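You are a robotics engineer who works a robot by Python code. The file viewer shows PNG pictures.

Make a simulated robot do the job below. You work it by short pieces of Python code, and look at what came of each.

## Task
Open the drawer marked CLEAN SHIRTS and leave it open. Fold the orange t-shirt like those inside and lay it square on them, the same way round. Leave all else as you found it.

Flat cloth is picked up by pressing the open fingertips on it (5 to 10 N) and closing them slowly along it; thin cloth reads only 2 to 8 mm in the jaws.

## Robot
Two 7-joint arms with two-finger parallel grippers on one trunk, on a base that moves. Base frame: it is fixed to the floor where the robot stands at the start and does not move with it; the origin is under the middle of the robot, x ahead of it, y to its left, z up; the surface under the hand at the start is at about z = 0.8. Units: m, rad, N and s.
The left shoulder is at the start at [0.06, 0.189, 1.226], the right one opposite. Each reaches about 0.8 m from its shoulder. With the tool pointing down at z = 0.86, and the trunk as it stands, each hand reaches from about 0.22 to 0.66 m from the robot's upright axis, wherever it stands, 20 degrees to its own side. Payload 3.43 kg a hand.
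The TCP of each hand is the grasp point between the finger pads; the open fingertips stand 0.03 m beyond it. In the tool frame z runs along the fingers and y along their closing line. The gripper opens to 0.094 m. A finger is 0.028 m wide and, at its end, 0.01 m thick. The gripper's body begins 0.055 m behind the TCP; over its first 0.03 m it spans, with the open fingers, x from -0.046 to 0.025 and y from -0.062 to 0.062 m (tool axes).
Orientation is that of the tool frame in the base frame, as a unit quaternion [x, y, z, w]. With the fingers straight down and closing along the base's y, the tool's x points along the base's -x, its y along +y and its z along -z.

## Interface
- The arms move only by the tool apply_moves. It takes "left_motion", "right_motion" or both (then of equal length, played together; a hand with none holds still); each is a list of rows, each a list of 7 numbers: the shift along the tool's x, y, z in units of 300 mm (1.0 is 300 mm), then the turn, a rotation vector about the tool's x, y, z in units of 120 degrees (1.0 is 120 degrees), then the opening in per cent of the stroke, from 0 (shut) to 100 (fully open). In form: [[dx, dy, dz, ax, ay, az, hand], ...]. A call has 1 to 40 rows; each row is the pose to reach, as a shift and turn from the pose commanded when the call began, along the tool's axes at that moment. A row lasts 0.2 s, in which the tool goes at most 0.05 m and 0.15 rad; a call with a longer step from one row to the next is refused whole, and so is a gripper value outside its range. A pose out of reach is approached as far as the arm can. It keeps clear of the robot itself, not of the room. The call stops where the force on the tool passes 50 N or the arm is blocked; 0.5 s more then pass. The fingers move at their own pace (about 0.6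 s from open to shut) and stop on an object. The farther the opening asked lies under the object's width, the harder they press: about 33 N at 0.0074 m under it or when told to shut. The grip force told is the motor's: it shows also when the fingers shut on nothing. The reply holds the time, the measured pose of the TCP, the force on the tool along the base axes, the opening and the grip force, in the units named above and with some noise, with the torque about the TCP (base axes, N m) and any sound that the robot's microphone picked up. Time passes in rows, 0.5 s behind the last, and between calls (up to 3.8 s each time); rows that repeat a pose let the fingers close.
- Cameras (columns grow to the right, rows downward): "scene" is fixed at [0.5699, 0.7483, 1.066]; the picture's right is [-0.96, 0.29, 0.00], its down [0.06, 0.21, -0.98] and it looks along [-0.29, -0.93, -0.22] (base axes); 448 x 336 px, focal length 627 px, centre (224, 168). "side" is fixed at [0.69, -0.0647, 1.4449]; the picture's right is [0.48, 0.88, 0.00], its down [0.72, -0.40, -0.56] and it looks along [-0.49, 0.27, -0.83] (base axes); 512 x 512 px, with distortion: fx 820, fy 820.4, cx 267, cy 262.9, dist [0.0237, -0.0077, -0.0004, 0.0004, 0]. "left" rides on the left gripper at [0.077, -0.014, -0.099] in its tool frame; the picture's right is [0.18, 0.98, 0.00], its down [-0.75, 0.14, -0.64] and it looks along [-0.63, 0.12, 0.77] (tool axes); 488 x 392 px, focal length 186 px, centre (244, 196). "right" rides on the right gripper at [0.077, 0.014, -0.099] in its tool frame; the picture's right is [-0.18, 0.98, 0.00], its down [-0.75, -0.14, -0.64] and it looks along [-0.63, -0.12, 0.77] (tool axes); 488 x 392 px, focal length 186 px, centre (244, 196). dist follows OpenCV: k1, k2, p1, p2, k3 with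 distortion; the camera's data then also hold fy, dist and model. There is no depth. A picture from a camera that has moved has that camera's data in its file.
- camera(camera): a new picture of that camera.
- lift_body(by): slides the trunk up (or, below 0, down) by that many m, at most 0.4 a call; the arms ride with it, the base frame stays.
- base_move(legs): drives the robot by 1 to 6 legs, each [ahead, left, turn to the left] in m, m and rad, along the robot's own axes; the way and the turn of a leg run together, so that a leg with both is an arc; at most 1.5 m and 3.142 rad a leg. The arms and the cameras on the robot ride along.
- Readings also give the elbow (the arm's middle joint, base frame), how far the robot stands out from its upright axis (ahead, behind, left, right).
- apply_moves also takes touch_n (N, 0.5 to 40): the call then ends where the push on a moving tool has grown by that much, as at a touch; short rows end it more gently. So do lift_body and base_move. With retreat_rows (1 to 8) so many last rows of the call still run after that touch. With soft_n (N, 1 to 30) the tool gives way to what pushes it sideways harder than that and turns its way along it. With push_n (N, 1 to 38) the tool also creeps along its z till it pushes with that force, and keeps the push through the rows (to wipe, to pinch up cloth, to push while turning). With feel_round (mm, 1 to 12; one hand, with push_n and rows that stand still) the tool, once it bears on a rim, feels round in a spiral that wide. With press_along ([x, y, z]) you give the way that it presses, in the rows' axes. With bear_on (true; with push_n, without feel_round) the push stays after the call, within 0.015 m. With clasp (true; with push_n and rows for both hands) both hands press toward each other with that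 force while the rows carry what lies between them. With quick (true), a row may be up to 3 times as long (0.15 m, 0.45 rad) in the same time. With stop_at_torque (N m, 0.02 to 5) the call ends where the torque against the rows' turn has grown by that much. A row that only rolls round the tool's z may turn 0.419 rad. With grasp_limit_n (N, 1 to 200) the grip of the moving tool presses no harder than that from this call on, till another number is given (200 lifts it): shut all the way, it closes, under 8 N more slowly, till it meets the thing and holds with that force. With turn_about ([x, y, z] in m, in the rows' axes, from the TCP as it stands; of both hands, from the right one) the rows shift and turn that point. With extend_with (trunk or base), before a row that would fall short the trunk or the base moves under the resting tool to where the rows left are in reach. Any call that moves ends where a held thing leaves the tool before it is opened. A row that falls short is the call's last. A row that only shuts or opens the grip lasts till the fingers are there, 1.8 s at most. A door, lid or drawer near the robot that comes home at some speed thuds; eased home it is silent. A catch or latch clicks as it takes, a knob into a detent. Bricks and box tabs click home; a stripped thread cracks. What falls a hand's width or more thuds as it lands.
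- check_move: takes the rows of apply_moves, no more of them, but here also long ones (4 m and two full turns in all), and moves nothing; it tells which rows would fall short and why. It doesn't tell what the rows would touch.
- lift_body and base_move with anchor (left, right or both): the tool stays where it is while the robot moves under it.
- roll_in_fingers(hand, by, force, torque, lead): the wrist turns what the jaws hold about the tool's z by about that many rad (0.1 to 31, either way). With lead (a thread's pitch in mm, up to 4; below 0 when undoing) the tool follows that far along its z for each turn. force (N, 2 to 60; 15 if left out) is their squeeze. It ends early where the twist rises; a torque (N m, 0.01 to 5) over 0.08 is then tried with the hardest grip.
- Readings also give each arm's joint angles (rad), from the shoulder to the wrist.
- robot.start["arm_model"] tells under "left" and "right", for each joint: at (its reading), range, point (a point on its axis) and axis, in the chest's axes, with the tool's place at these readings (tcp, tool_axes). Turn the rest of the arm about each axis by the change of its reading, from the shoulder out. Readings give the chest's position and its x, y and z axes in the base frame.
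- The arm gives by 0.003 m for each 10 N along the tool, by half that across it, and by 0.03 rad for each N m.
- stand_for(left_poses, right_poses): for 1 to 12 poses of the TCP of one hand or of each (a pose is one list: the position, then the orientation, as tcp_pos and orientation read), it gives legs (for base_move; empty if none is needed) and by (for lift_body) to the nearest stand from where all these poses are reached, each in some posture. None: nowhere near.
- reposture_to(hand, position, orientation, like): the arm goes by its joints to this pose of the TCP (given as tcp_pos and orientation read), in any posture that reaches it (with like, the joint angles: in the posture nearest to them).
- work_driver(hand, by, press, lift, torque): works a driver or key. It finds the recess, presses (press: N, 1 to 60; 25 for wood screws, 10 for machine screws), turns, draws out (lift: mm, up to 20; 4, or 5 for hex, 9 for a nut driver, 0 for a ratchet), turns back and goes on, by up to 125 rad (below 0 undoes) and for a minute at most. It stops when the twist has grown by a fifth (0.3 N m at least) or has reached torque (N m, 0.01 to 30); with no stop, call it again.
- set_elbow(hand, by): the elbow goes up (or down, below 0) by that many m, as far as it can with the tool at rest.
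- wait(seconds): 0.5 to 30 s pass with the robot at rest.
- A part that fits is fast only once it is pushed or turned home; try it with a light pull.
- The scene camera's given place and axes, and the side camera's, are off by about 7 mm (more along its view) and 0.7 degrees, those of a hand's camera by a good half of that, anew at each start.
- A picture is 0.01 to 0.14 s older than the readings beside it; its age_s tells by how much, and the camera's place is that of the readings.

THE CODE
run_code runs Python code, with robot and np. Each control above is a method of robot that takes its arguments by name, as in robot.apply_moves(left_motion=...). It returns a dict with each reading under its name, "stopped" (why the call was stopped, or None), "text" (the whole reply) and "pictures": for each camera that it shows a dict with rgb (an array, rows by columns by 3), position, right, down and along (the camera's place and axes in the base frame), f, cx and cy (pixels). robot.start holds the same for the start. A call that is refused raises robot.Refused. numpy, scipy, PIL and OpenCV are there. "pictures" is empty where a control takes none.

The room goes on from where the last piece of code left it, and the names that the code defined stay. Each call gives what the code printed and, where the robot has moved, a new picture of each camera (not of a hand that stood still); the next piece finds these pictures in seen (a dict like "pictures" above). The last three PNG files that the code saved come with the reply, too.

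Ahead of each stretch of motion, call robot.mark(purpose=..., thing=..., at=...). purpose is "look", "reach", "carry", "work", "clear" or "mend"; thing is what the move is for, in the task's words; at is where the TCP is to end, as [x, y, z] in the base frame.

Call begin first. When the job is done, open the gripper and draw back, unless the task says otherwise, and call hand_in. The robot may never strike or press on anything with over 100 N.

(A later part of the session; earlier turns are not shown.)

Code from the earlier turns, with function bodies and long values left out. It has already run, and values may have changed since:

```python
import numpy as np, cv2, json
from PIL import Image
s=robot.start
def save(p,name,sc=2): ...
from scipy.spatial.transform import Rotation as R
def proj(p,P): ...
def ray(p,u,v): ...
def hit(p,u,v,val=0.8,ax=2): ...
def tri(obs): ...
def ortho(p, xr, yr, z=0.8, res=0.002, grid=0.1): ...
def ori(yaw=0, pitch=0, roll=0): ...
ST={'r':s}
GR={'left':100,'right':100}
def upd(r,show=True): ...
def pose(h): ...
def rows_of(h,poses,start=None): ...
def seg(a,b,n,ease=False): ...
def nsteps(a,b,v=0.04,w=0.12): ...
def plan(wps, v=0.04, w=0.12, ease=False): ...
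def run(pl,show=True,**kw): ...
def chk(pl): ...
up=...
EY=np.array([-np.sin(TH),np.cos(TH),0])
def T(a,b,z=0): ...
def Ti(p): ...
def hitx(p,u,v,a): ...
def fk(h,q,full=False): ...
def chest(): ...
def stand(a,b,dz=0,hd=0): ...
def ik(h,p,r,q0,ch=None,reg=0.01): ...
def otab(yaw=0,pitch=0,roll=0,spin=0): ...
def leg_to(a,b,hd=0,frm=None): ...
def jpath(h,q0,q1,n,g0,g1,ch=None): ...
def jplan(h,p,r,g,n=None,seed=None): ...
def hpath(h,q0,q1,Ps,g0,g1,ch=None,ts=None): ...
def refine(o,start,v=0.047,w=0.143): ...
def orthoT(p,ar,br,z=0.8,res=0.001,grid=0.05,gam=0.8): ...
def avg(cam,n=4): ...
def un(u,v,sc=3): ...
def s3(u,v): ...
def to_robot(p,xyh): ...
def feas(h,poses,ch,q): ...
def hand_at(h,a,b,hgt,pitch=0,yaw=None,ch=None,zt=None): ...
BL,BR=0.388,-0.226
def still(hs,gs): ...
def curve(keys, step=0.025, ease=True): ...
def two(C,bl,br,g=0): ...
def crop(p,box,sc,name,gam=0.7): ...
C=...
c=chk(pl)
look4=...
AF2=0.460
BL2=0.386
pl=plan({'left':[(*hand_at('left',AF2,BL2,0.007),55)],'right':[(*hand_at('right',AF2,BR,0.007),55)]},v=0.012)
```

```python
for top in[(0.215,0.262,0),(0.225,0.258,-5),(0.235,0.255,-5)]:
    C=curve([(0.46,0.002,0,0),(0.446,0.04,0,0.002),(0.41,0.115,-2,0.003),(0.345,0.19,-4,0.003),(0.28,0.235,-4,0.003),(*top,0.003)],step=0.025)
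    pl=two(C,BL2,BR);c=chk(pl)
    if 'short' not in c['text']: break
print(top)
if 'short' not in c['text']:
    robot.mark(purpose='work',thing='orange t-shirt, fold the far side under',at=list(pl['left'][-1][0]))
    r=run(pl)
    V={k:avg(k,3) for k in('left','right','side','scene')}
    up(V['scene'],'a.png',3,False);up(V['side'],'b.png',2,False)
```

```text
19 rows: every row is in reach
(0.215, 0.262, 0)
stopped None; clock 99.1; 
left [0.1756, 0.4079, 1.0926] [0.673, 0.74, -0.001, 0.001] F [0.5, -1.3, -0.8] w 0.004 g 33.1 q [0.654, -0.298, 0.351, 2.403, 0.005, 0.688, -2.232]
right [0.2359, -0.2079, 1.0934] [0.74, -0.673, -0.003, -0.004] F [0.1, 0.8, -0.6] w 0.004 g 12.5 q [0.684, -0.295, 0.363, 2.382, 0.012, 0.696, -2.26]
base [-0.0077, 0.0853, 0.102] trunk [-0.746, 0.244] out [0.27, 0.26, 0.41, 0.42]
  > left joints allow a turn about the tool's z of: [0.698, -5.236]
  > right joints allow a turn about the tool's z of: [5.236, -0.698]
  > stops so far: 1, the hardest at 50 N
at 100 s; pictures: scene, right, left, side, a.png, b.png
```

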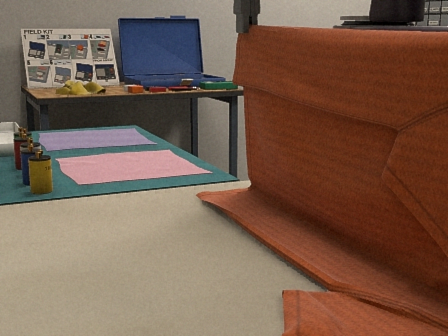

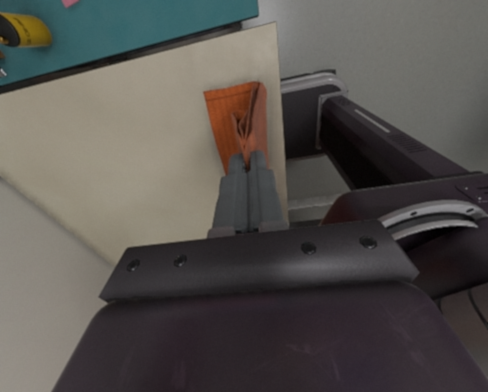

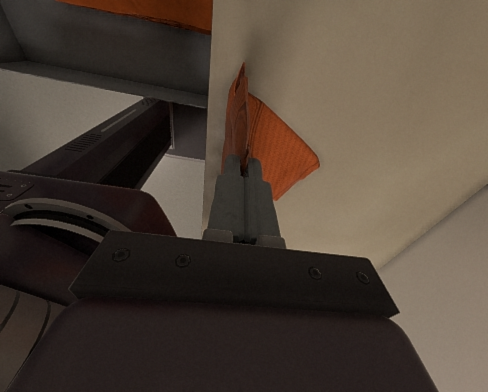

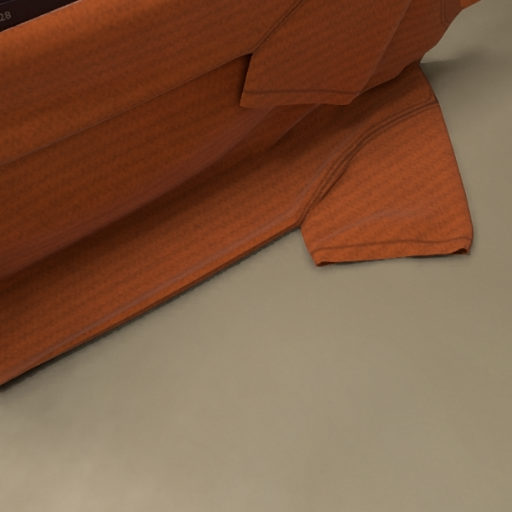

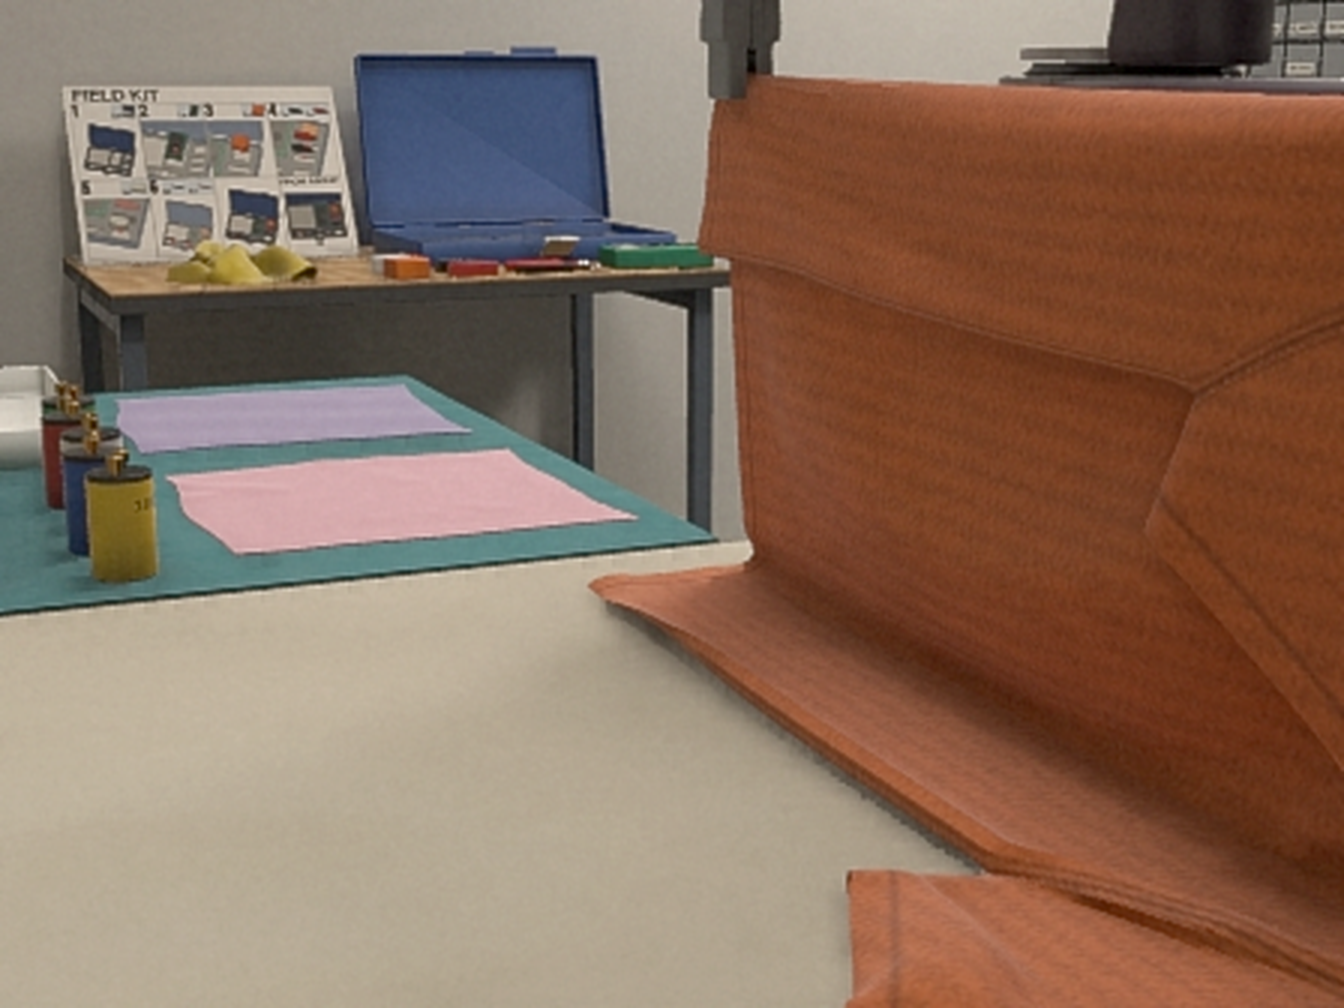

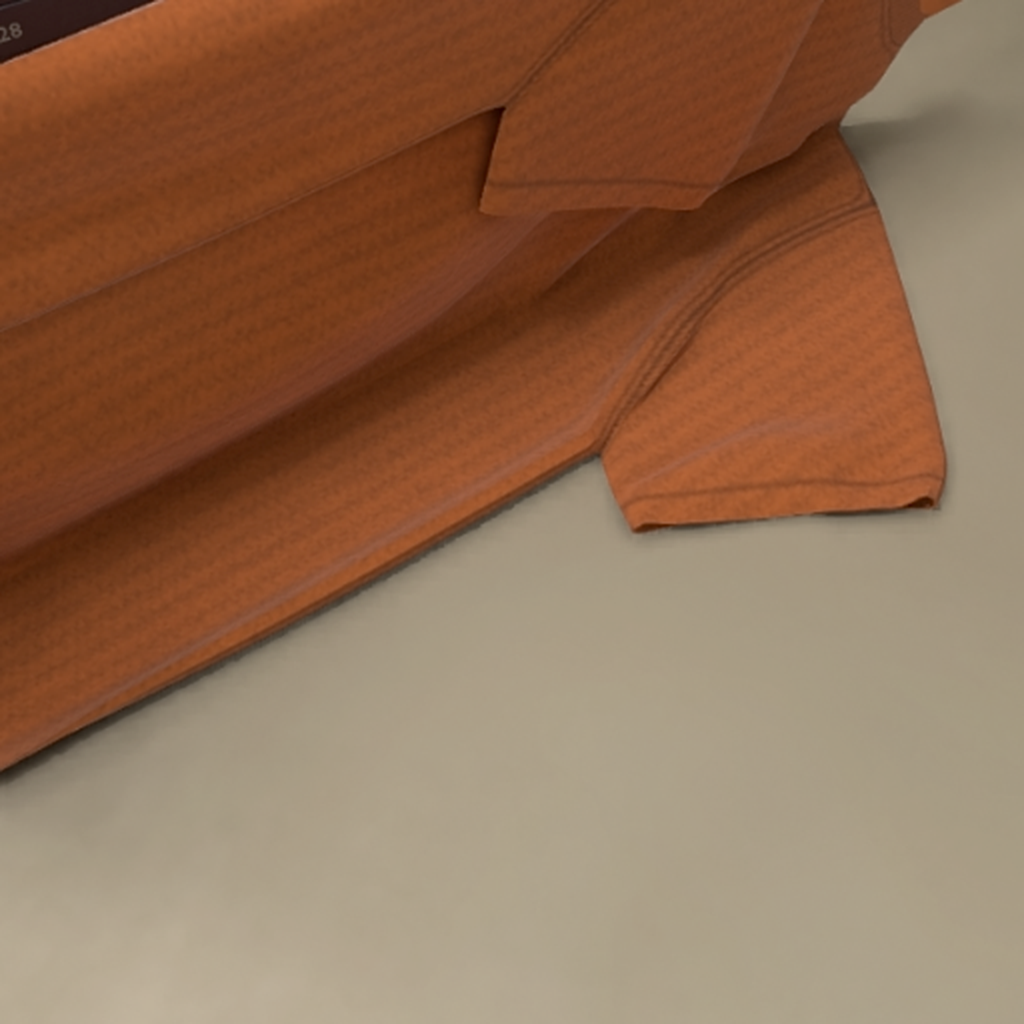

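```python
ims=[orthoT(V[k],(0.1,0.6),(-0.33,0.55),0.805,res=0.0012) for k in('left','right','side','scene')]
Image.fromarray(np.vstack([np.hstack(ims[:2]),np.hstack(ims[2:])])).save('a.png')
for a in(0.22,0.235,0.25): print(hitx(V['side'],350,104,a),hitx(V['side'],241,106,a),hitx(V['scene'],1145/3,530/3,a),hitx(V['scene'],700/3,250/3,a))
print(Ti(tri([(V['side'],241,106),(V['scene'],1145/3,530/3)])[0]),Ti(tri([(V['side'],252,53),(V['scene'],1195/3,390/3)])[0]))
crop(V['right'],(180,60,300,180),8,'b.png')
```

```text
[0.22  0.29  0.831] [0.22  0.156 0.904] [0.22  0.136 0.906] [ 0.22  -0.272  0.976]
[0.235 0.276 0.851] [0.235 0.146 0.921] [0.235 0.155 0.912] [ 0.235 -0.238  0.979]
[0.25  0.262 0.871] [0.25  0.137 0.939] [0.25  0.175 0.917] [ 0.25  -0.204  0.983]
[0.229 0.15  0.912] [0.225 0.166 0.963]
at 100 s; pictures: a.png, b.png
```

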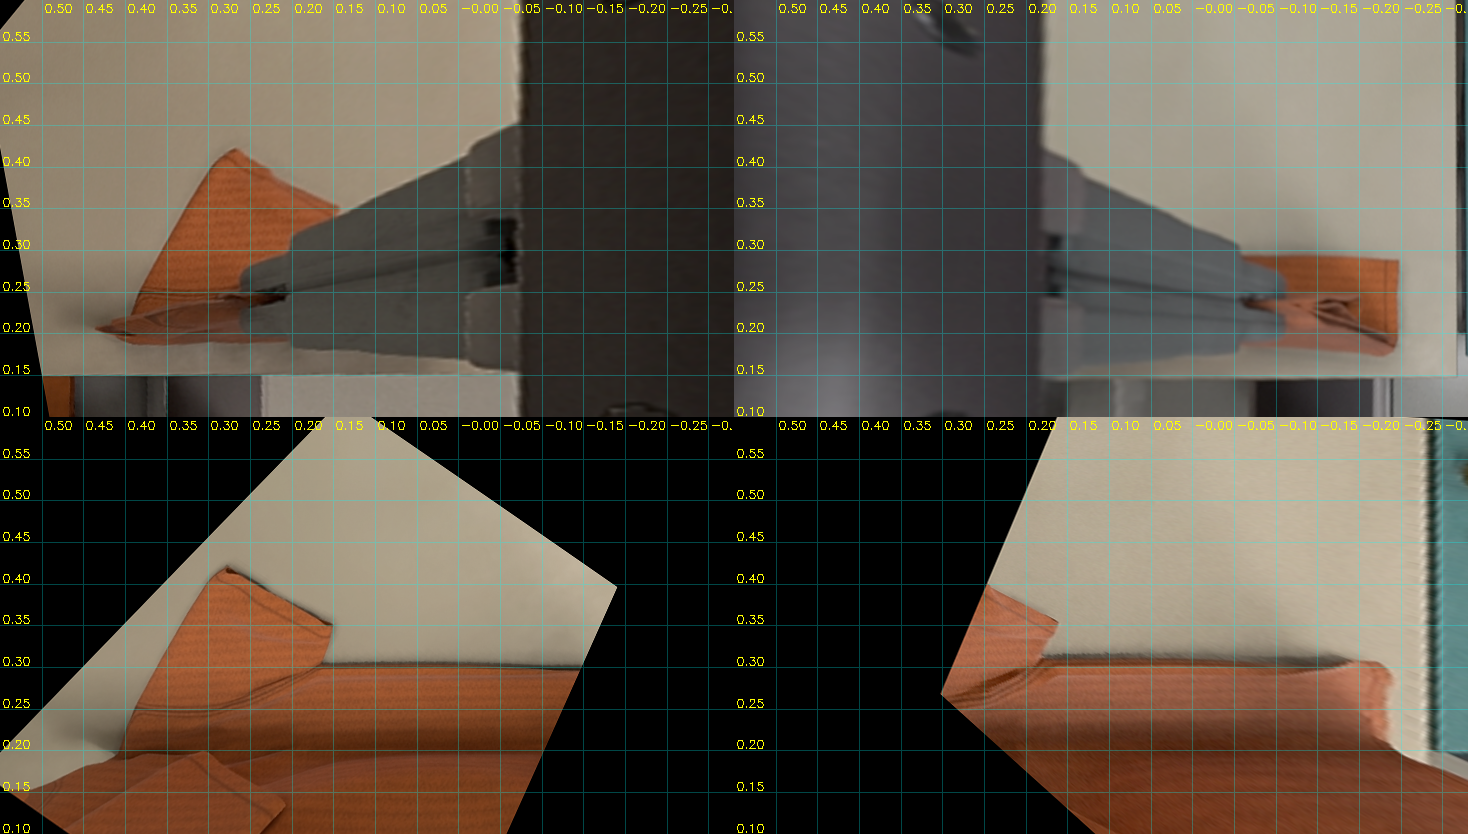

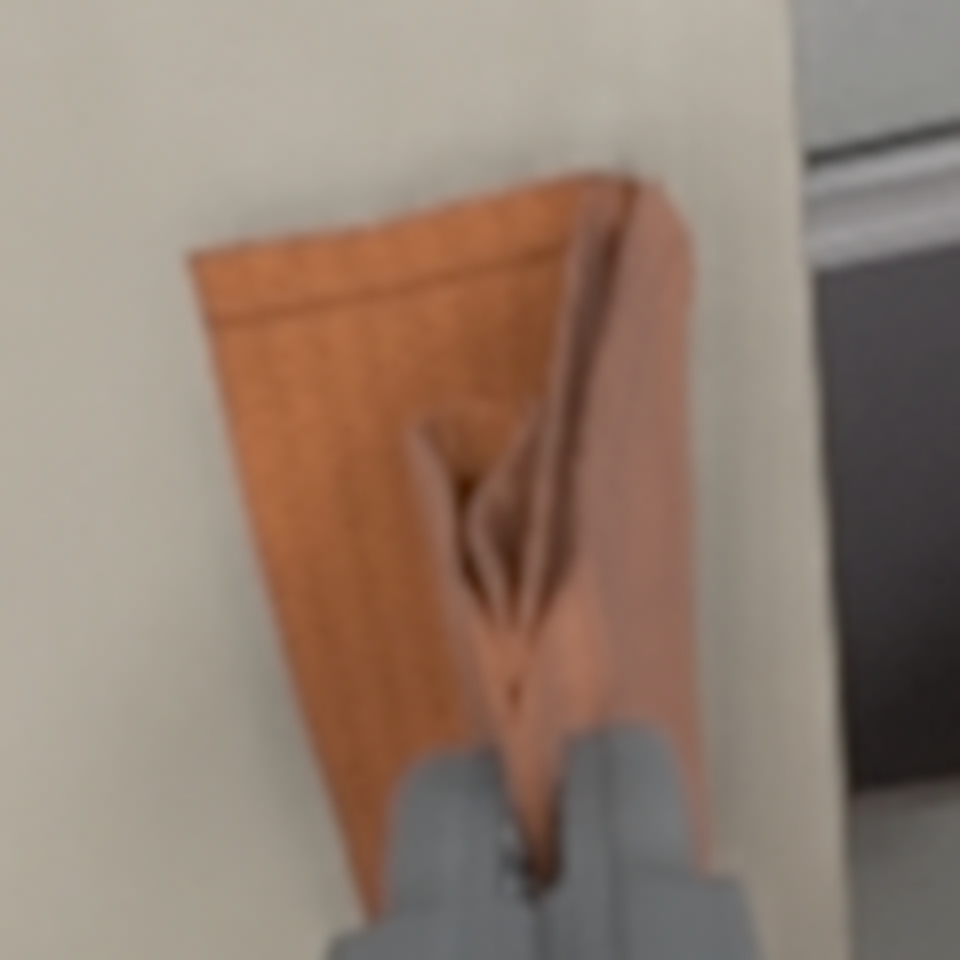

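```python
for pe in(-20,-16,-12,-8):
    C=curve([(0.215,0.262,0,0.003),(0.236,0.228,-3,0.003),(0.31,0.148,pe*0.6,0.003),(0.37,0.082,pe,0.003),(0.42,0.035,pe,0.003),(0.447,0.013,pe,0.002)],step=0.02)
    pl=two(C,BL2,BR);c=chk(pl)
    if 'short' not in c['text']: break
print(pe)
if 'short' not in c['text']:
    robot.mark(purpose='work',thing='orange t-shirt, fold the far side under',at=list(pl['left'][-1][0]))
    r=run(pl)
    V=look4((0.1,0.6),z=0.81)
```

```text
22 rows: every row is in reach
-20
stopped None; clock 105.1; 
left [0.4155, 0.4368, 0.8442] [0.657, 0.733, -0.156, -0.077] F [-0.4, -1.3, -0.4] w 0.004 g 33.6 q [0.298, 1.094, 0.295, 1.164, -0.005, 0.935, -1.855]
right [0.4783, -0.1841, 0.843] [0.731, -0.659, -0.148, 0.093] F [-0.5, 0.5, 0.1] w 0.0043 g 12.2 q [0.3, 1.103, 0.295, 1.15, -0.01, 0.944, -1.868]
base [-0.0077, 0.0853, 0.102] trunk [-0.746, 0.244] out [0.58, 0.26, 0.43, 0.43]
  > left joints allow a turn about the tool's z of: [1.047, -4.887]
  > right joints allow a turn about the tool's z of: [4.887, -1.047]
  > stops so far: 1, the hardest at 50 N
at 106 s; pictures: scene, right, left, side, a.png
```

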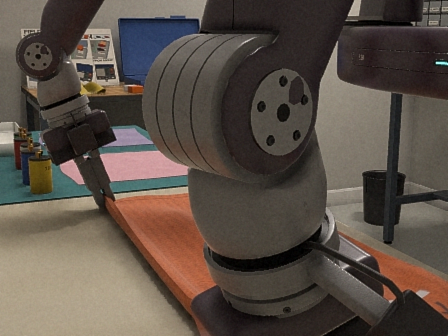

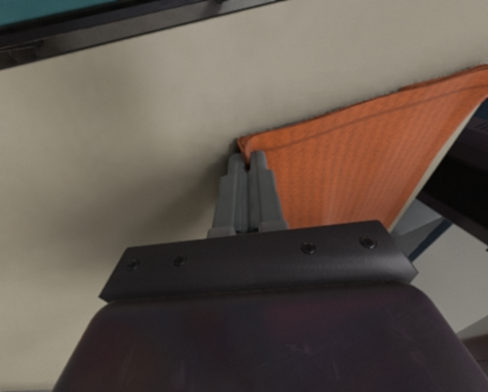

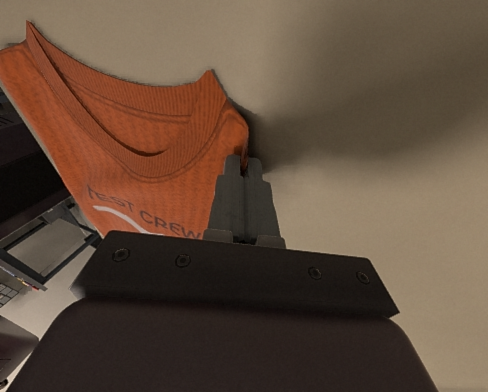

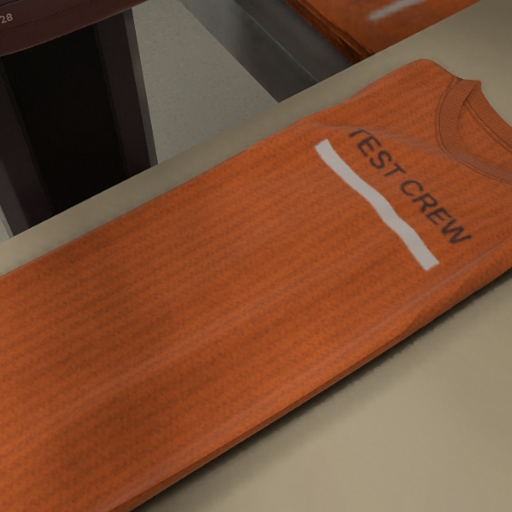

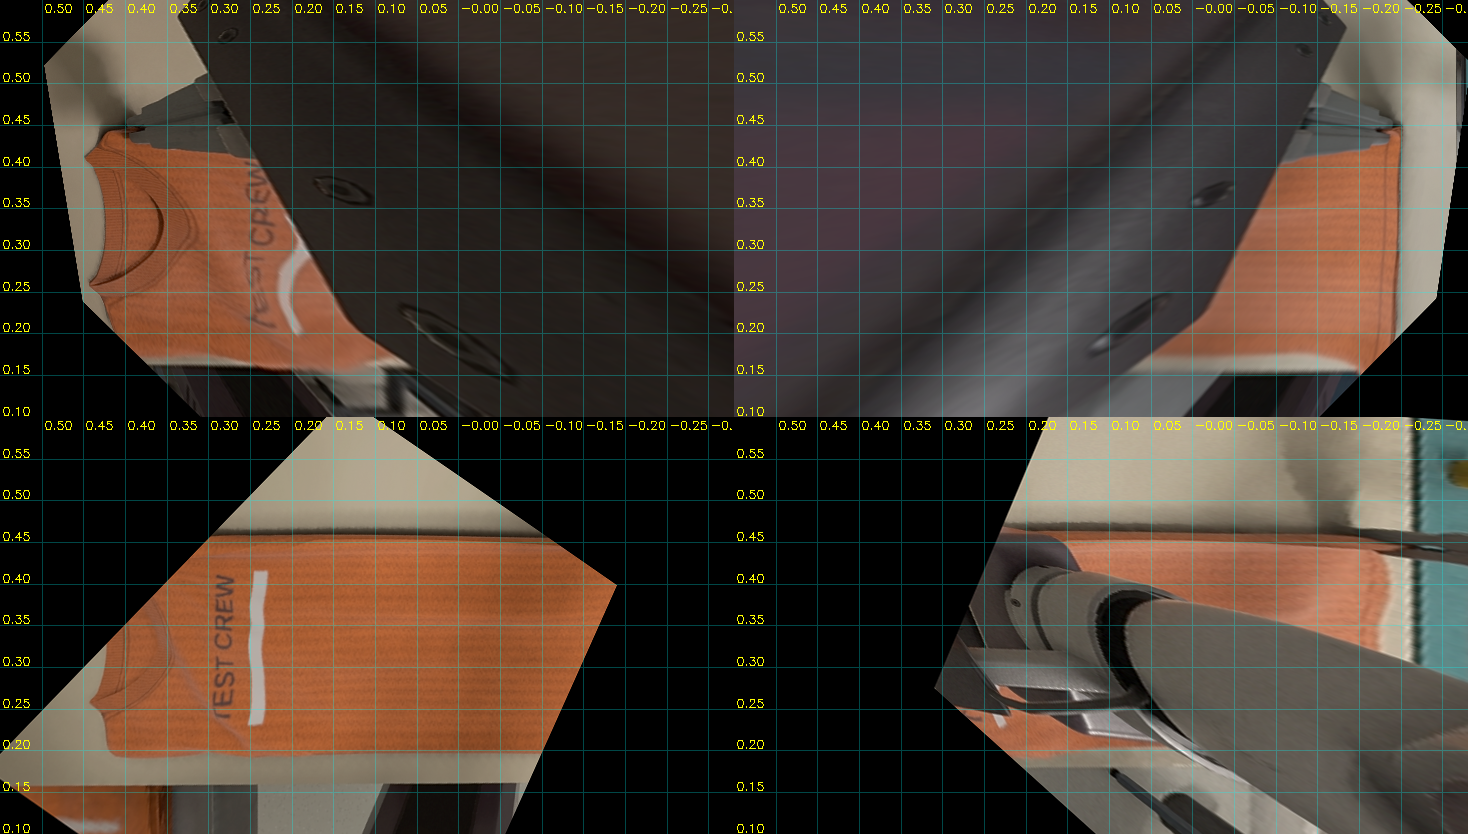

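```python
C=[(0.450,0.012,-18,0.002,18),(0.459,0.014,-15,0.002,36),(0.467,0.020,-11,0.002,48),(0.470,0.04,-7,0.001,58),(0.465,0.075,-3,0,66),(0.45,0.11,0,0,70)]
pl=two(C,BL2,BR);c=chk(pl)
if 'short' not in c['text']:
    robot.mark(purpose='clear',thing='orange t-shirt',at=list(pl['left'][-1][0]))
    r=run(pl)
    V=look4((0.1,0.6),z=0.812); up(V['side'],'b.png',2,False)
```

```text
6 rows: every row is in reach
stopped None; clock 108.2; 
left [0.4085, 0.4296, 0.9431] [0.672, 0.741, 0.0, 0.001] F [0.4, -0.3, -0.2] w 0.0658 g 0.2 q [0.293, 0.564, 0.445, 1.611, 0.005, 0.518, -1.871]
right [0.4689, -0.1804, 0.9431] [0.741, -0.672, -0.003, -0.001] F [0.2, -0.4, -0.5] w 0.0663 g 0.0 q [0.302, 0.565, 0.45, 1.595, 0.009, 0.532, -1.878]
base [-0.0077, 0.0853, 0.102] trunk [-0.746, 0.244] out [0.5, 0.26, 0.41, 0.41]
  > left joints allow a turn about the tool's z of: [1.047, -4.887]
  > right joints allow a turn about the tool's z of: [4.887, -1.047]
  > stops so far: 1, the hardest at 50 N
at 108 s; pictures: scene, right, left, side, a.png, b.png
```

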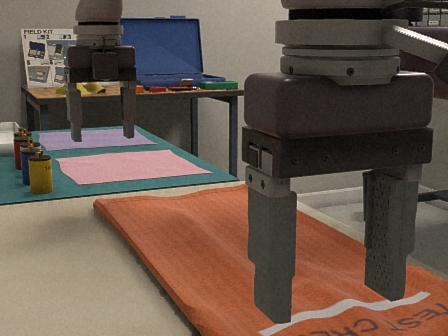

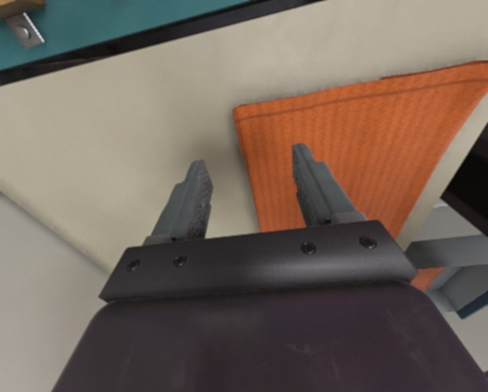

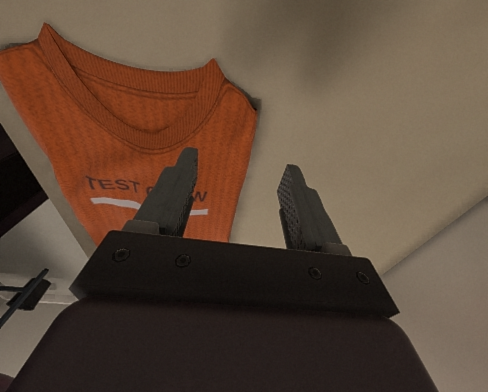

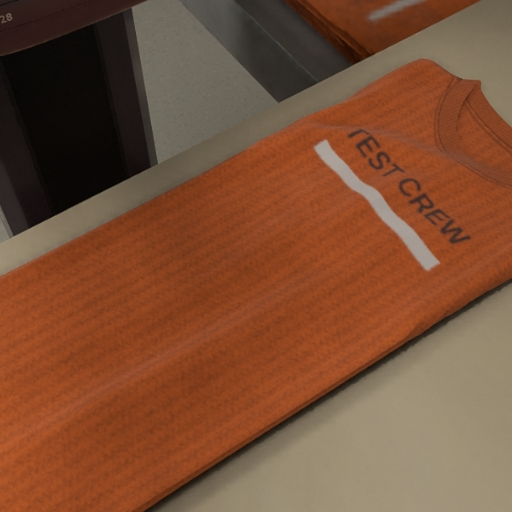

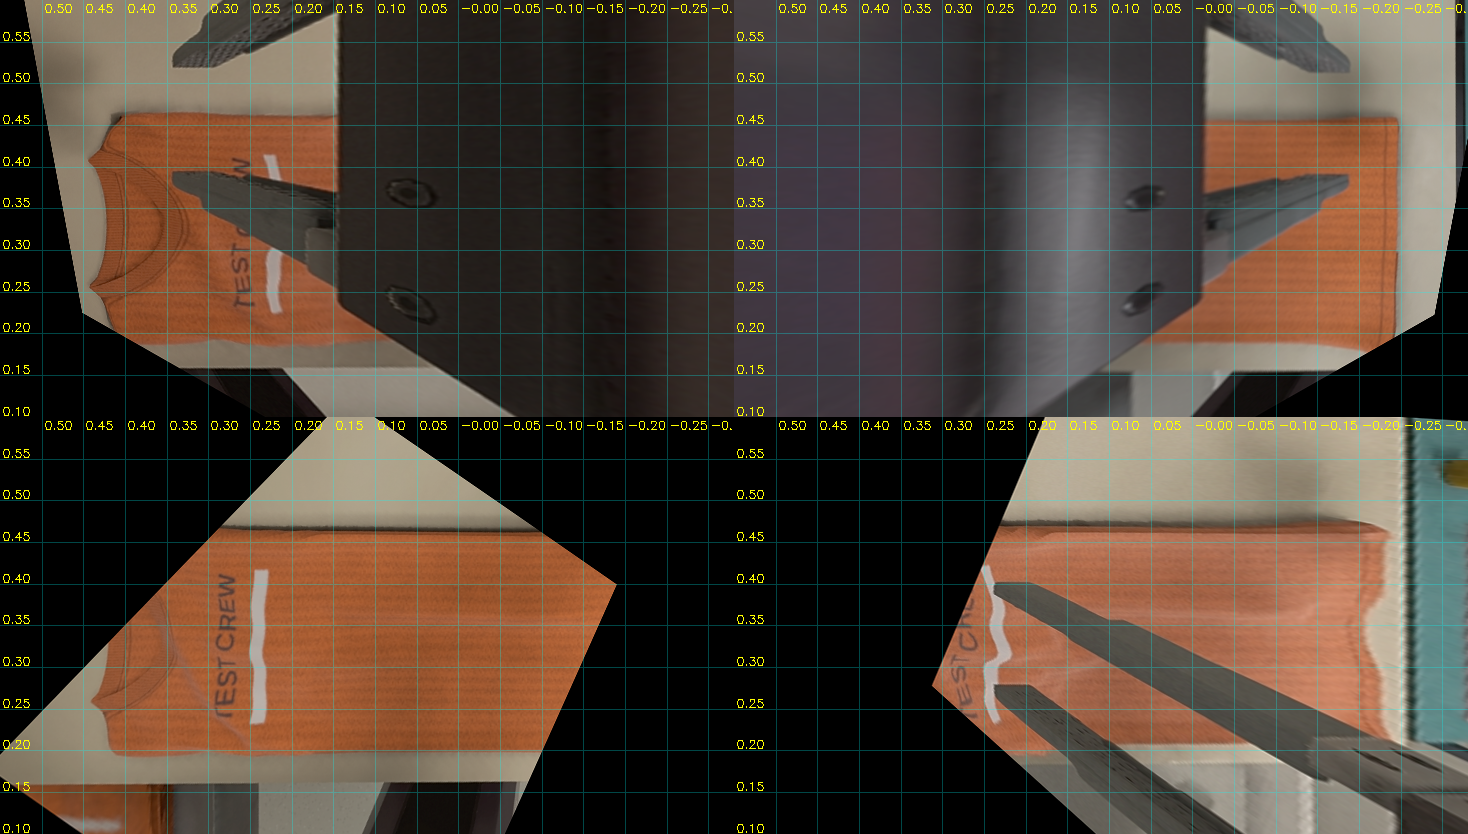

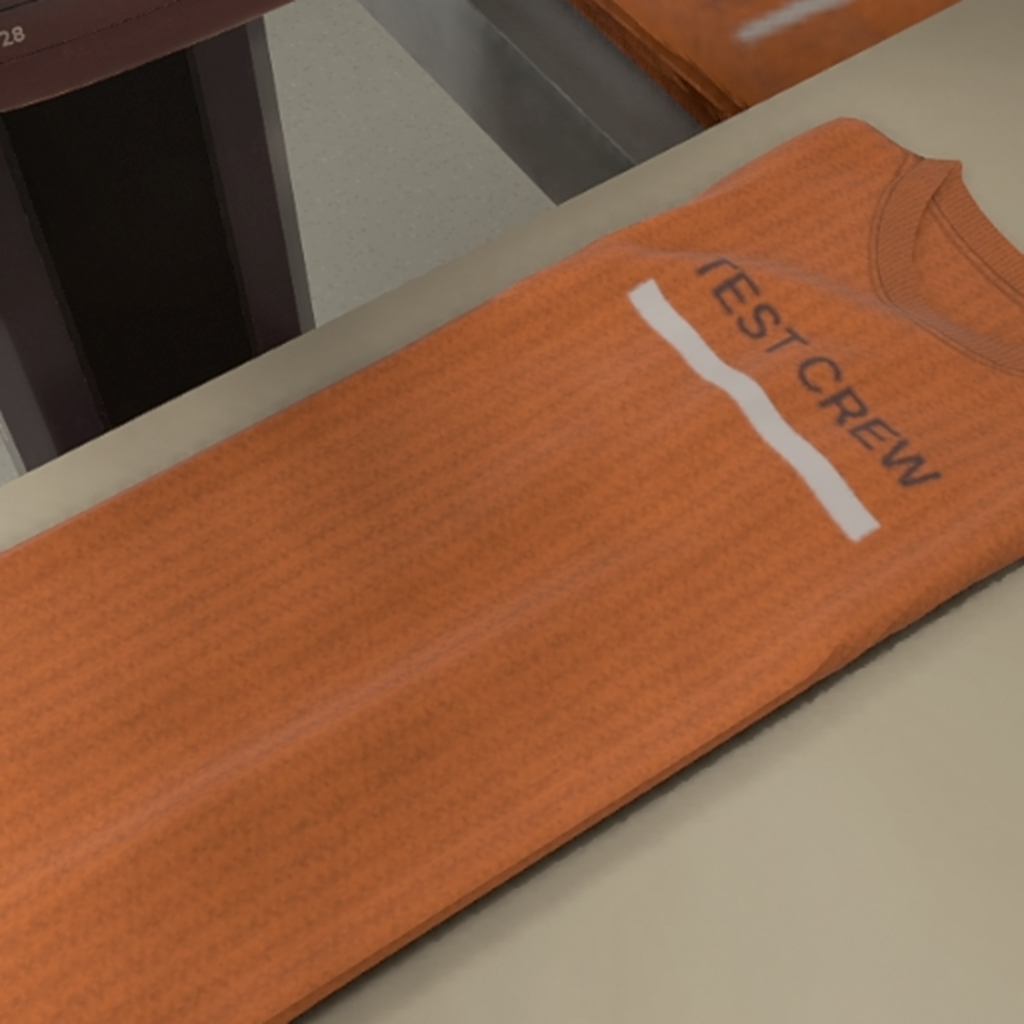

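```python
def emu(poses,ch):
    # express poses meant for the stand ch as poses for the present stand
    c0,R0=chest(); c1,R1=ch; M=R0@R1.T
    return [(c0+M@(p-c1),R.from_matrix(M)*r,g) for p,r,g in poses]
BM=0.082; AN,AFar=0.225,0.429
def pair(ac,bc,z,rot,pitch=0,half=0.102,g=0):
    # fingertips of both hands; rot=0: left is at +a; rot=90: left is at +b. pitch swings the fingers toward +a
    d=np.array([np.cos(np.radians(rot)),np.sin(np.radians(rot))]); o={}
    r=R.from_rotvec(-EY*np.radians(pitch))*otab(rot,0)
    for h,sg in(('left',1),('right',-1)):
        o[h]=(T(ac+sg*half*d[0],bc+sg*half*d[1],z)-r.apply([0,0,0.03]),r,g)
    return o
for st in[(-0.12,0.10,-0.055,0),(-0.10,0.14,-0.055,-25),(-0.08,0.16,-0.055,-30)]:
    ch=stand(*st); wps={h:emu([pair(0.327,BM,z,0)[h] for z in(0.91,0.805,1.0)],ch) for h in('left','right')}
    print(st); pl=plan(wps,v=0.045,w=0.14); c=chk(pl)
    for h in wps: print(h,ik(h,*pair(0.327,BM,0.805,0)[h][:2],s[h+'_joint angles'],ch))
```

```text
(-0.12, 0.1, -0.055, 0)
20 rows: left hand would fall short: row 19, 20 (row 19: joint 6 at its end (1 is at the shoulder); short by 0.013 m and 0.0 rad; the last pose is in reach with the trunk moved by 0.1 m; with extend_with the robot looks for a place from which the rows are in reach)
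left (array([-0.397,  1.236,  0.27 ,  0.818,  0.002,  0.818,  0.396]), np.float64(0.0001764990970536996), np.float64(0.000402051093614014))
right (array([-0.54 ,  0.733,  0.53 ,  1.762, -0.001,  0.119,  0.541]), np.float64(2.33207541234649e-05), np.float64(4.010354457211075e-05))
(-0.1, 0.14, -0.055, -25)
23 rows: every row is in reach
left (array([-0.038,  0.873,  0.572,  1.187,  0.003,  0.51 ,  0.472]), np.float64(6.938094711747053e-05), np.float64(0.0002802350286102811))
right (array([-0.812,  0.826,  0.44 ,  1.628,  0.001,  0.249,  0.374]), np.float64(3.093918076599541e-05), np.float64(4.889610205550853e-05))
(-0.08, 0.16, -0.055, -30)
23 rows: every row is in reach
left (array([-0.002,  0.796,  0.637,  1.273,  0.003,  0.438,  0.523]), np.float64(5.9144178542984015e-05), np.float64(0.0003102893673713325))
right (array([-0.844,  0.802,  0.461,  1.662,  0.001,  0.218,  0.319]), np.float64(2.8312732880708655e-05), np.float64(8.042255544626774e-05))
at 108 s; pictures: scene, side
```

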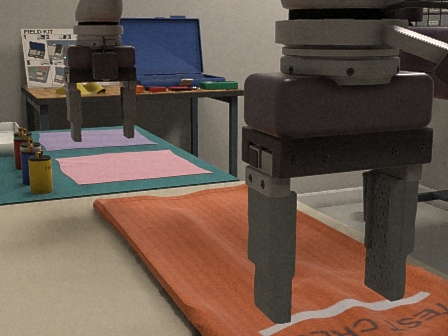

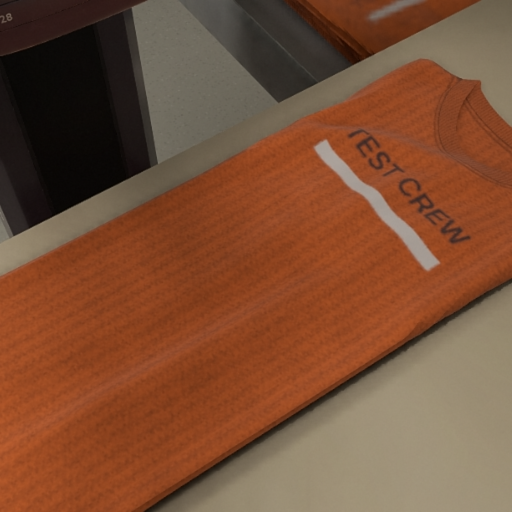

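```python
robot.mark(purpose='reach',thing='orange t-shirt, middle fold line',at=list(T(AFar,BM,0.84)))
r=upd(robot.base_move(legs=[leg_to(-0.10,0.14,-25)]))
print(Ti([*ST['r']['robot x, y, heading'][:2],0]))
pl=plan({h:[pair(0.327,BM,0.845,0,g=72)[h]] for h in('left','right')},v=0.04,w=0.14);c=chk(pl)
if 'short' not in c['text']:
    r=run(pl)
    V=look4((0.1,0.6),z=0.812)
```

```text
stopped None; clock 110.3; 
left [0.4076, 0.2704, 0.944] [0.813, 0.582, 0.0, 0.002] F [0.2, -0.3, -0.2] w 0.0658 g 0.2 q [0.291, 0.56, 0.445, 1.613, 0.005, 0.52, -1.869]
right [0.2115, -0.3099, 0.9433] [-0.582, 0.813, 0.002, 0.002] F [0.1, -0.1, -0.4] w 0.0663 g 0.0 q [0.302, 0.565, 0.45, 1.595, 0.009, 0.532, -1.88]
base [-0.1124, 0.1259, -0.323] trunk [-0.749, 0.241] out [0.5, 0.26, 0.41, 0.41]
  > stops so far: 1, the hardest at 50 N
[-0.099  0.136  0.   ]
15 rows: every row is in reach
stopped None; clock 114.3; 
left [0.4196, 0.1246, 0.8743] [-0.048, 0.999, 0.003, -0.001] F [0.1, -0.1, -0.1] w 0.0658 g 0.0 q [-0.045, 0.836, 0.428, 1.358, -0.009, 0.522, 0.478]
right [0.2174, 0.1032, 0.874] [-0.049, 0.999, -0.001, 0.0] F [0.0, -0.5, 0.0] w 0.0663 g 0.1 q [-0.813, 0.654, 0.559, 1.606, -0.007, 0.321, 0.394]
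base [-0.1124, 0.1258, -0.323] trunk [-0.749, 0.241] out [0.55, 0.26, 0.26, 0.28]
  > left joints allow a turn about the tool's z of: [3.491, -2.443]
  > right joints allow a turn about the tool's z of: [2.618, -3.316]
  > stops so far: 1, the hardest at 50 N
at 114 s; pictures: scene, right, left, side, a.png
```

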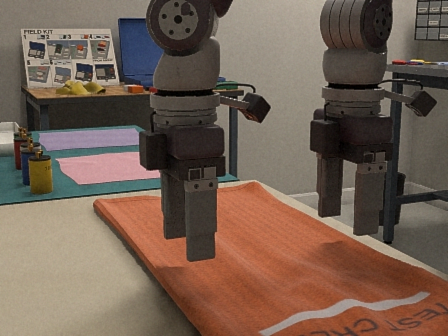

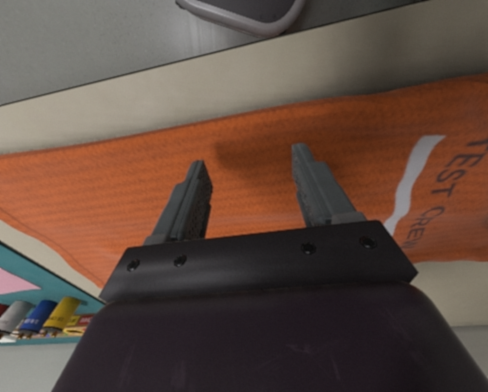

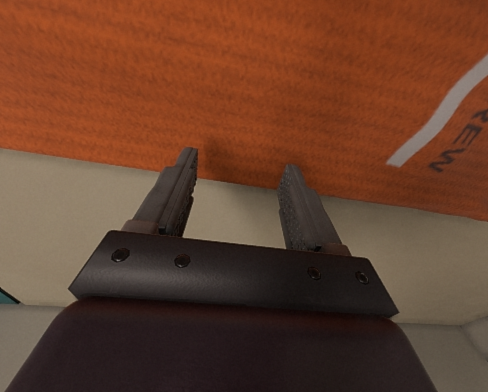

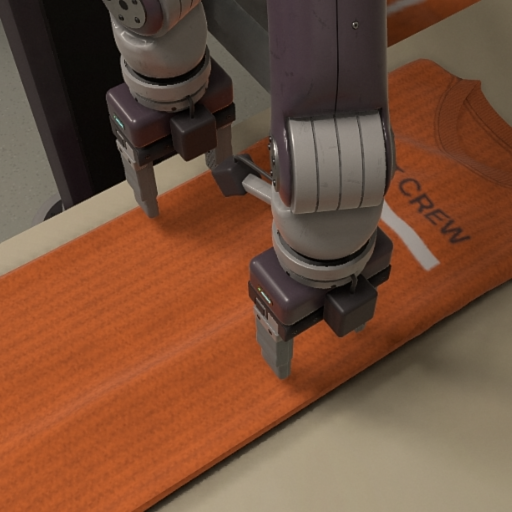

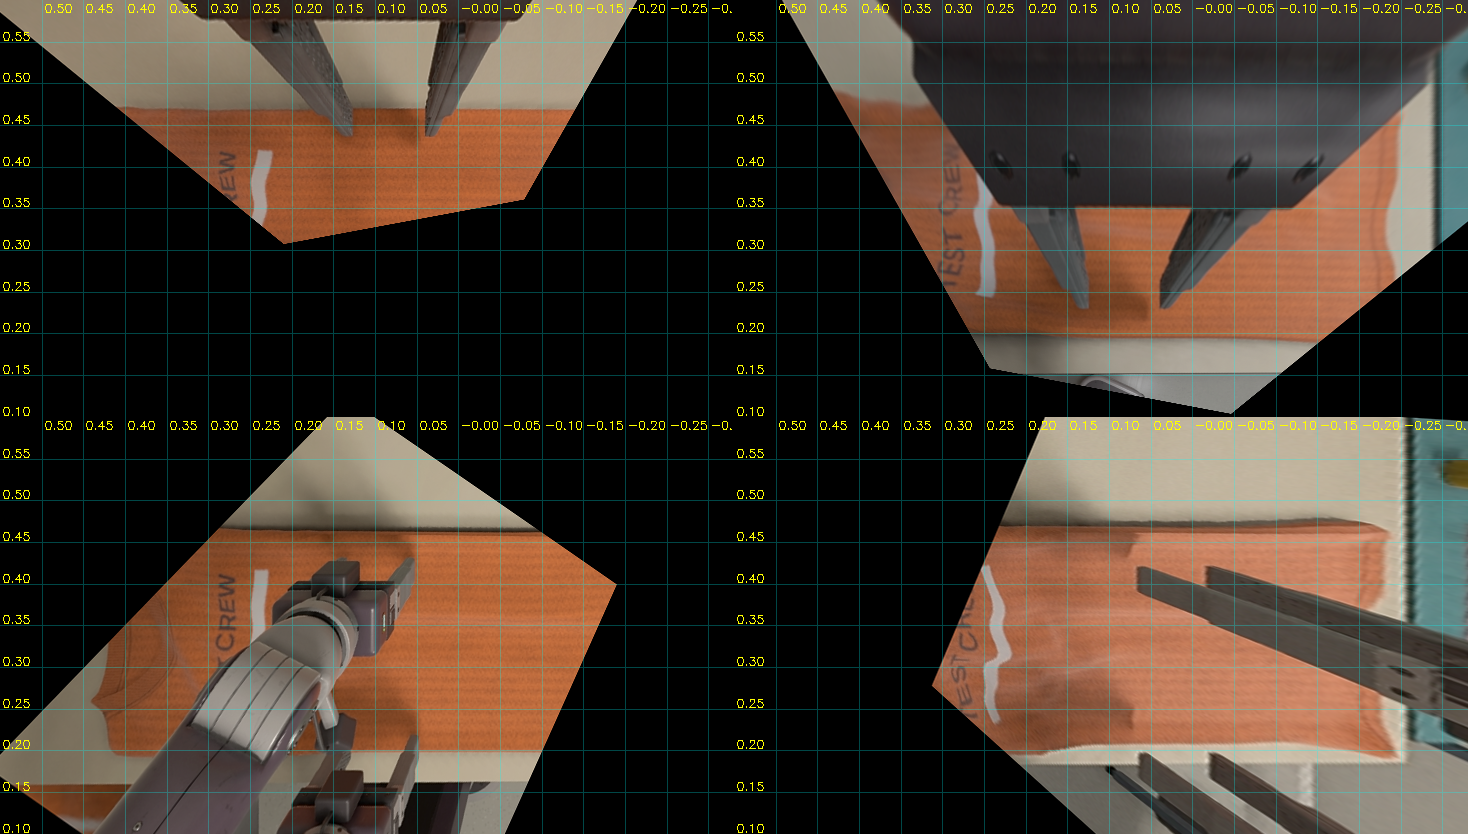

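```python
AC=0.331
pl=plan({h:[pair(AC,BM,0.821,0,g=72)[h]] for h in('left','right')},v=0.012)
r=run(pl,show=False)
robot.mark(purpose='work',thing='orange t-shirt, pinch the middle fold line',at=list(T(AC+0.102,BM,0.84)))
r=upd(robot.apply_moves(**still(('left','right'),[72]*8+[60,48,36,24,12,0,0]),push_n=8.5))
GR.update(left=0,right=0)
print(Ti(pose('left')[0]),Ti(pose('right')[0]))
V={k:avg(k,3) for k in('left','right','side','scene')}
crop(V['right'],(150,70,350,240),6,'a.png');crop(V['scene'],(90,170,448,336),4,'b.png')
```

```text
stopped None; clock 120.8; 
left [0.4233, 0.1229, 0.837] [-0.051, 0.999, -0.001, 0.001] F [-1.2, 0.1, 9.2] w 0.0083 g 20.5 q [-0.042, 0.949, 0.429, 1.276, 0.003, 0.483, 0.469]
right [0.2196, 0.1047, 0.8374] [-0.049, 0.999, 0.003, 0.003] F [1.4, -1.0, 6.7] w 0.008 g 19.3 q [-0.81, 0.763, 0.576, 1.531, 0.01, 0.265, 0.374]
base [-0.1124, 0.1258, -0.323] trunk [-0.749, 0.241] out [0.56, 0.26, 0.26, 0.28]
  > left joints allow a turn about the tool's z of: [3.491, -2.443]
  > right joints allow a turn about the tool's z of: [2.618, -3.316]
  > stops so far: 1, the hardest at 50 N
[0.433 0.08  0.837] [0.229 0.082 0.837]
at 121 s; pictures: scene, right, left, side, a.png, b.png
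```

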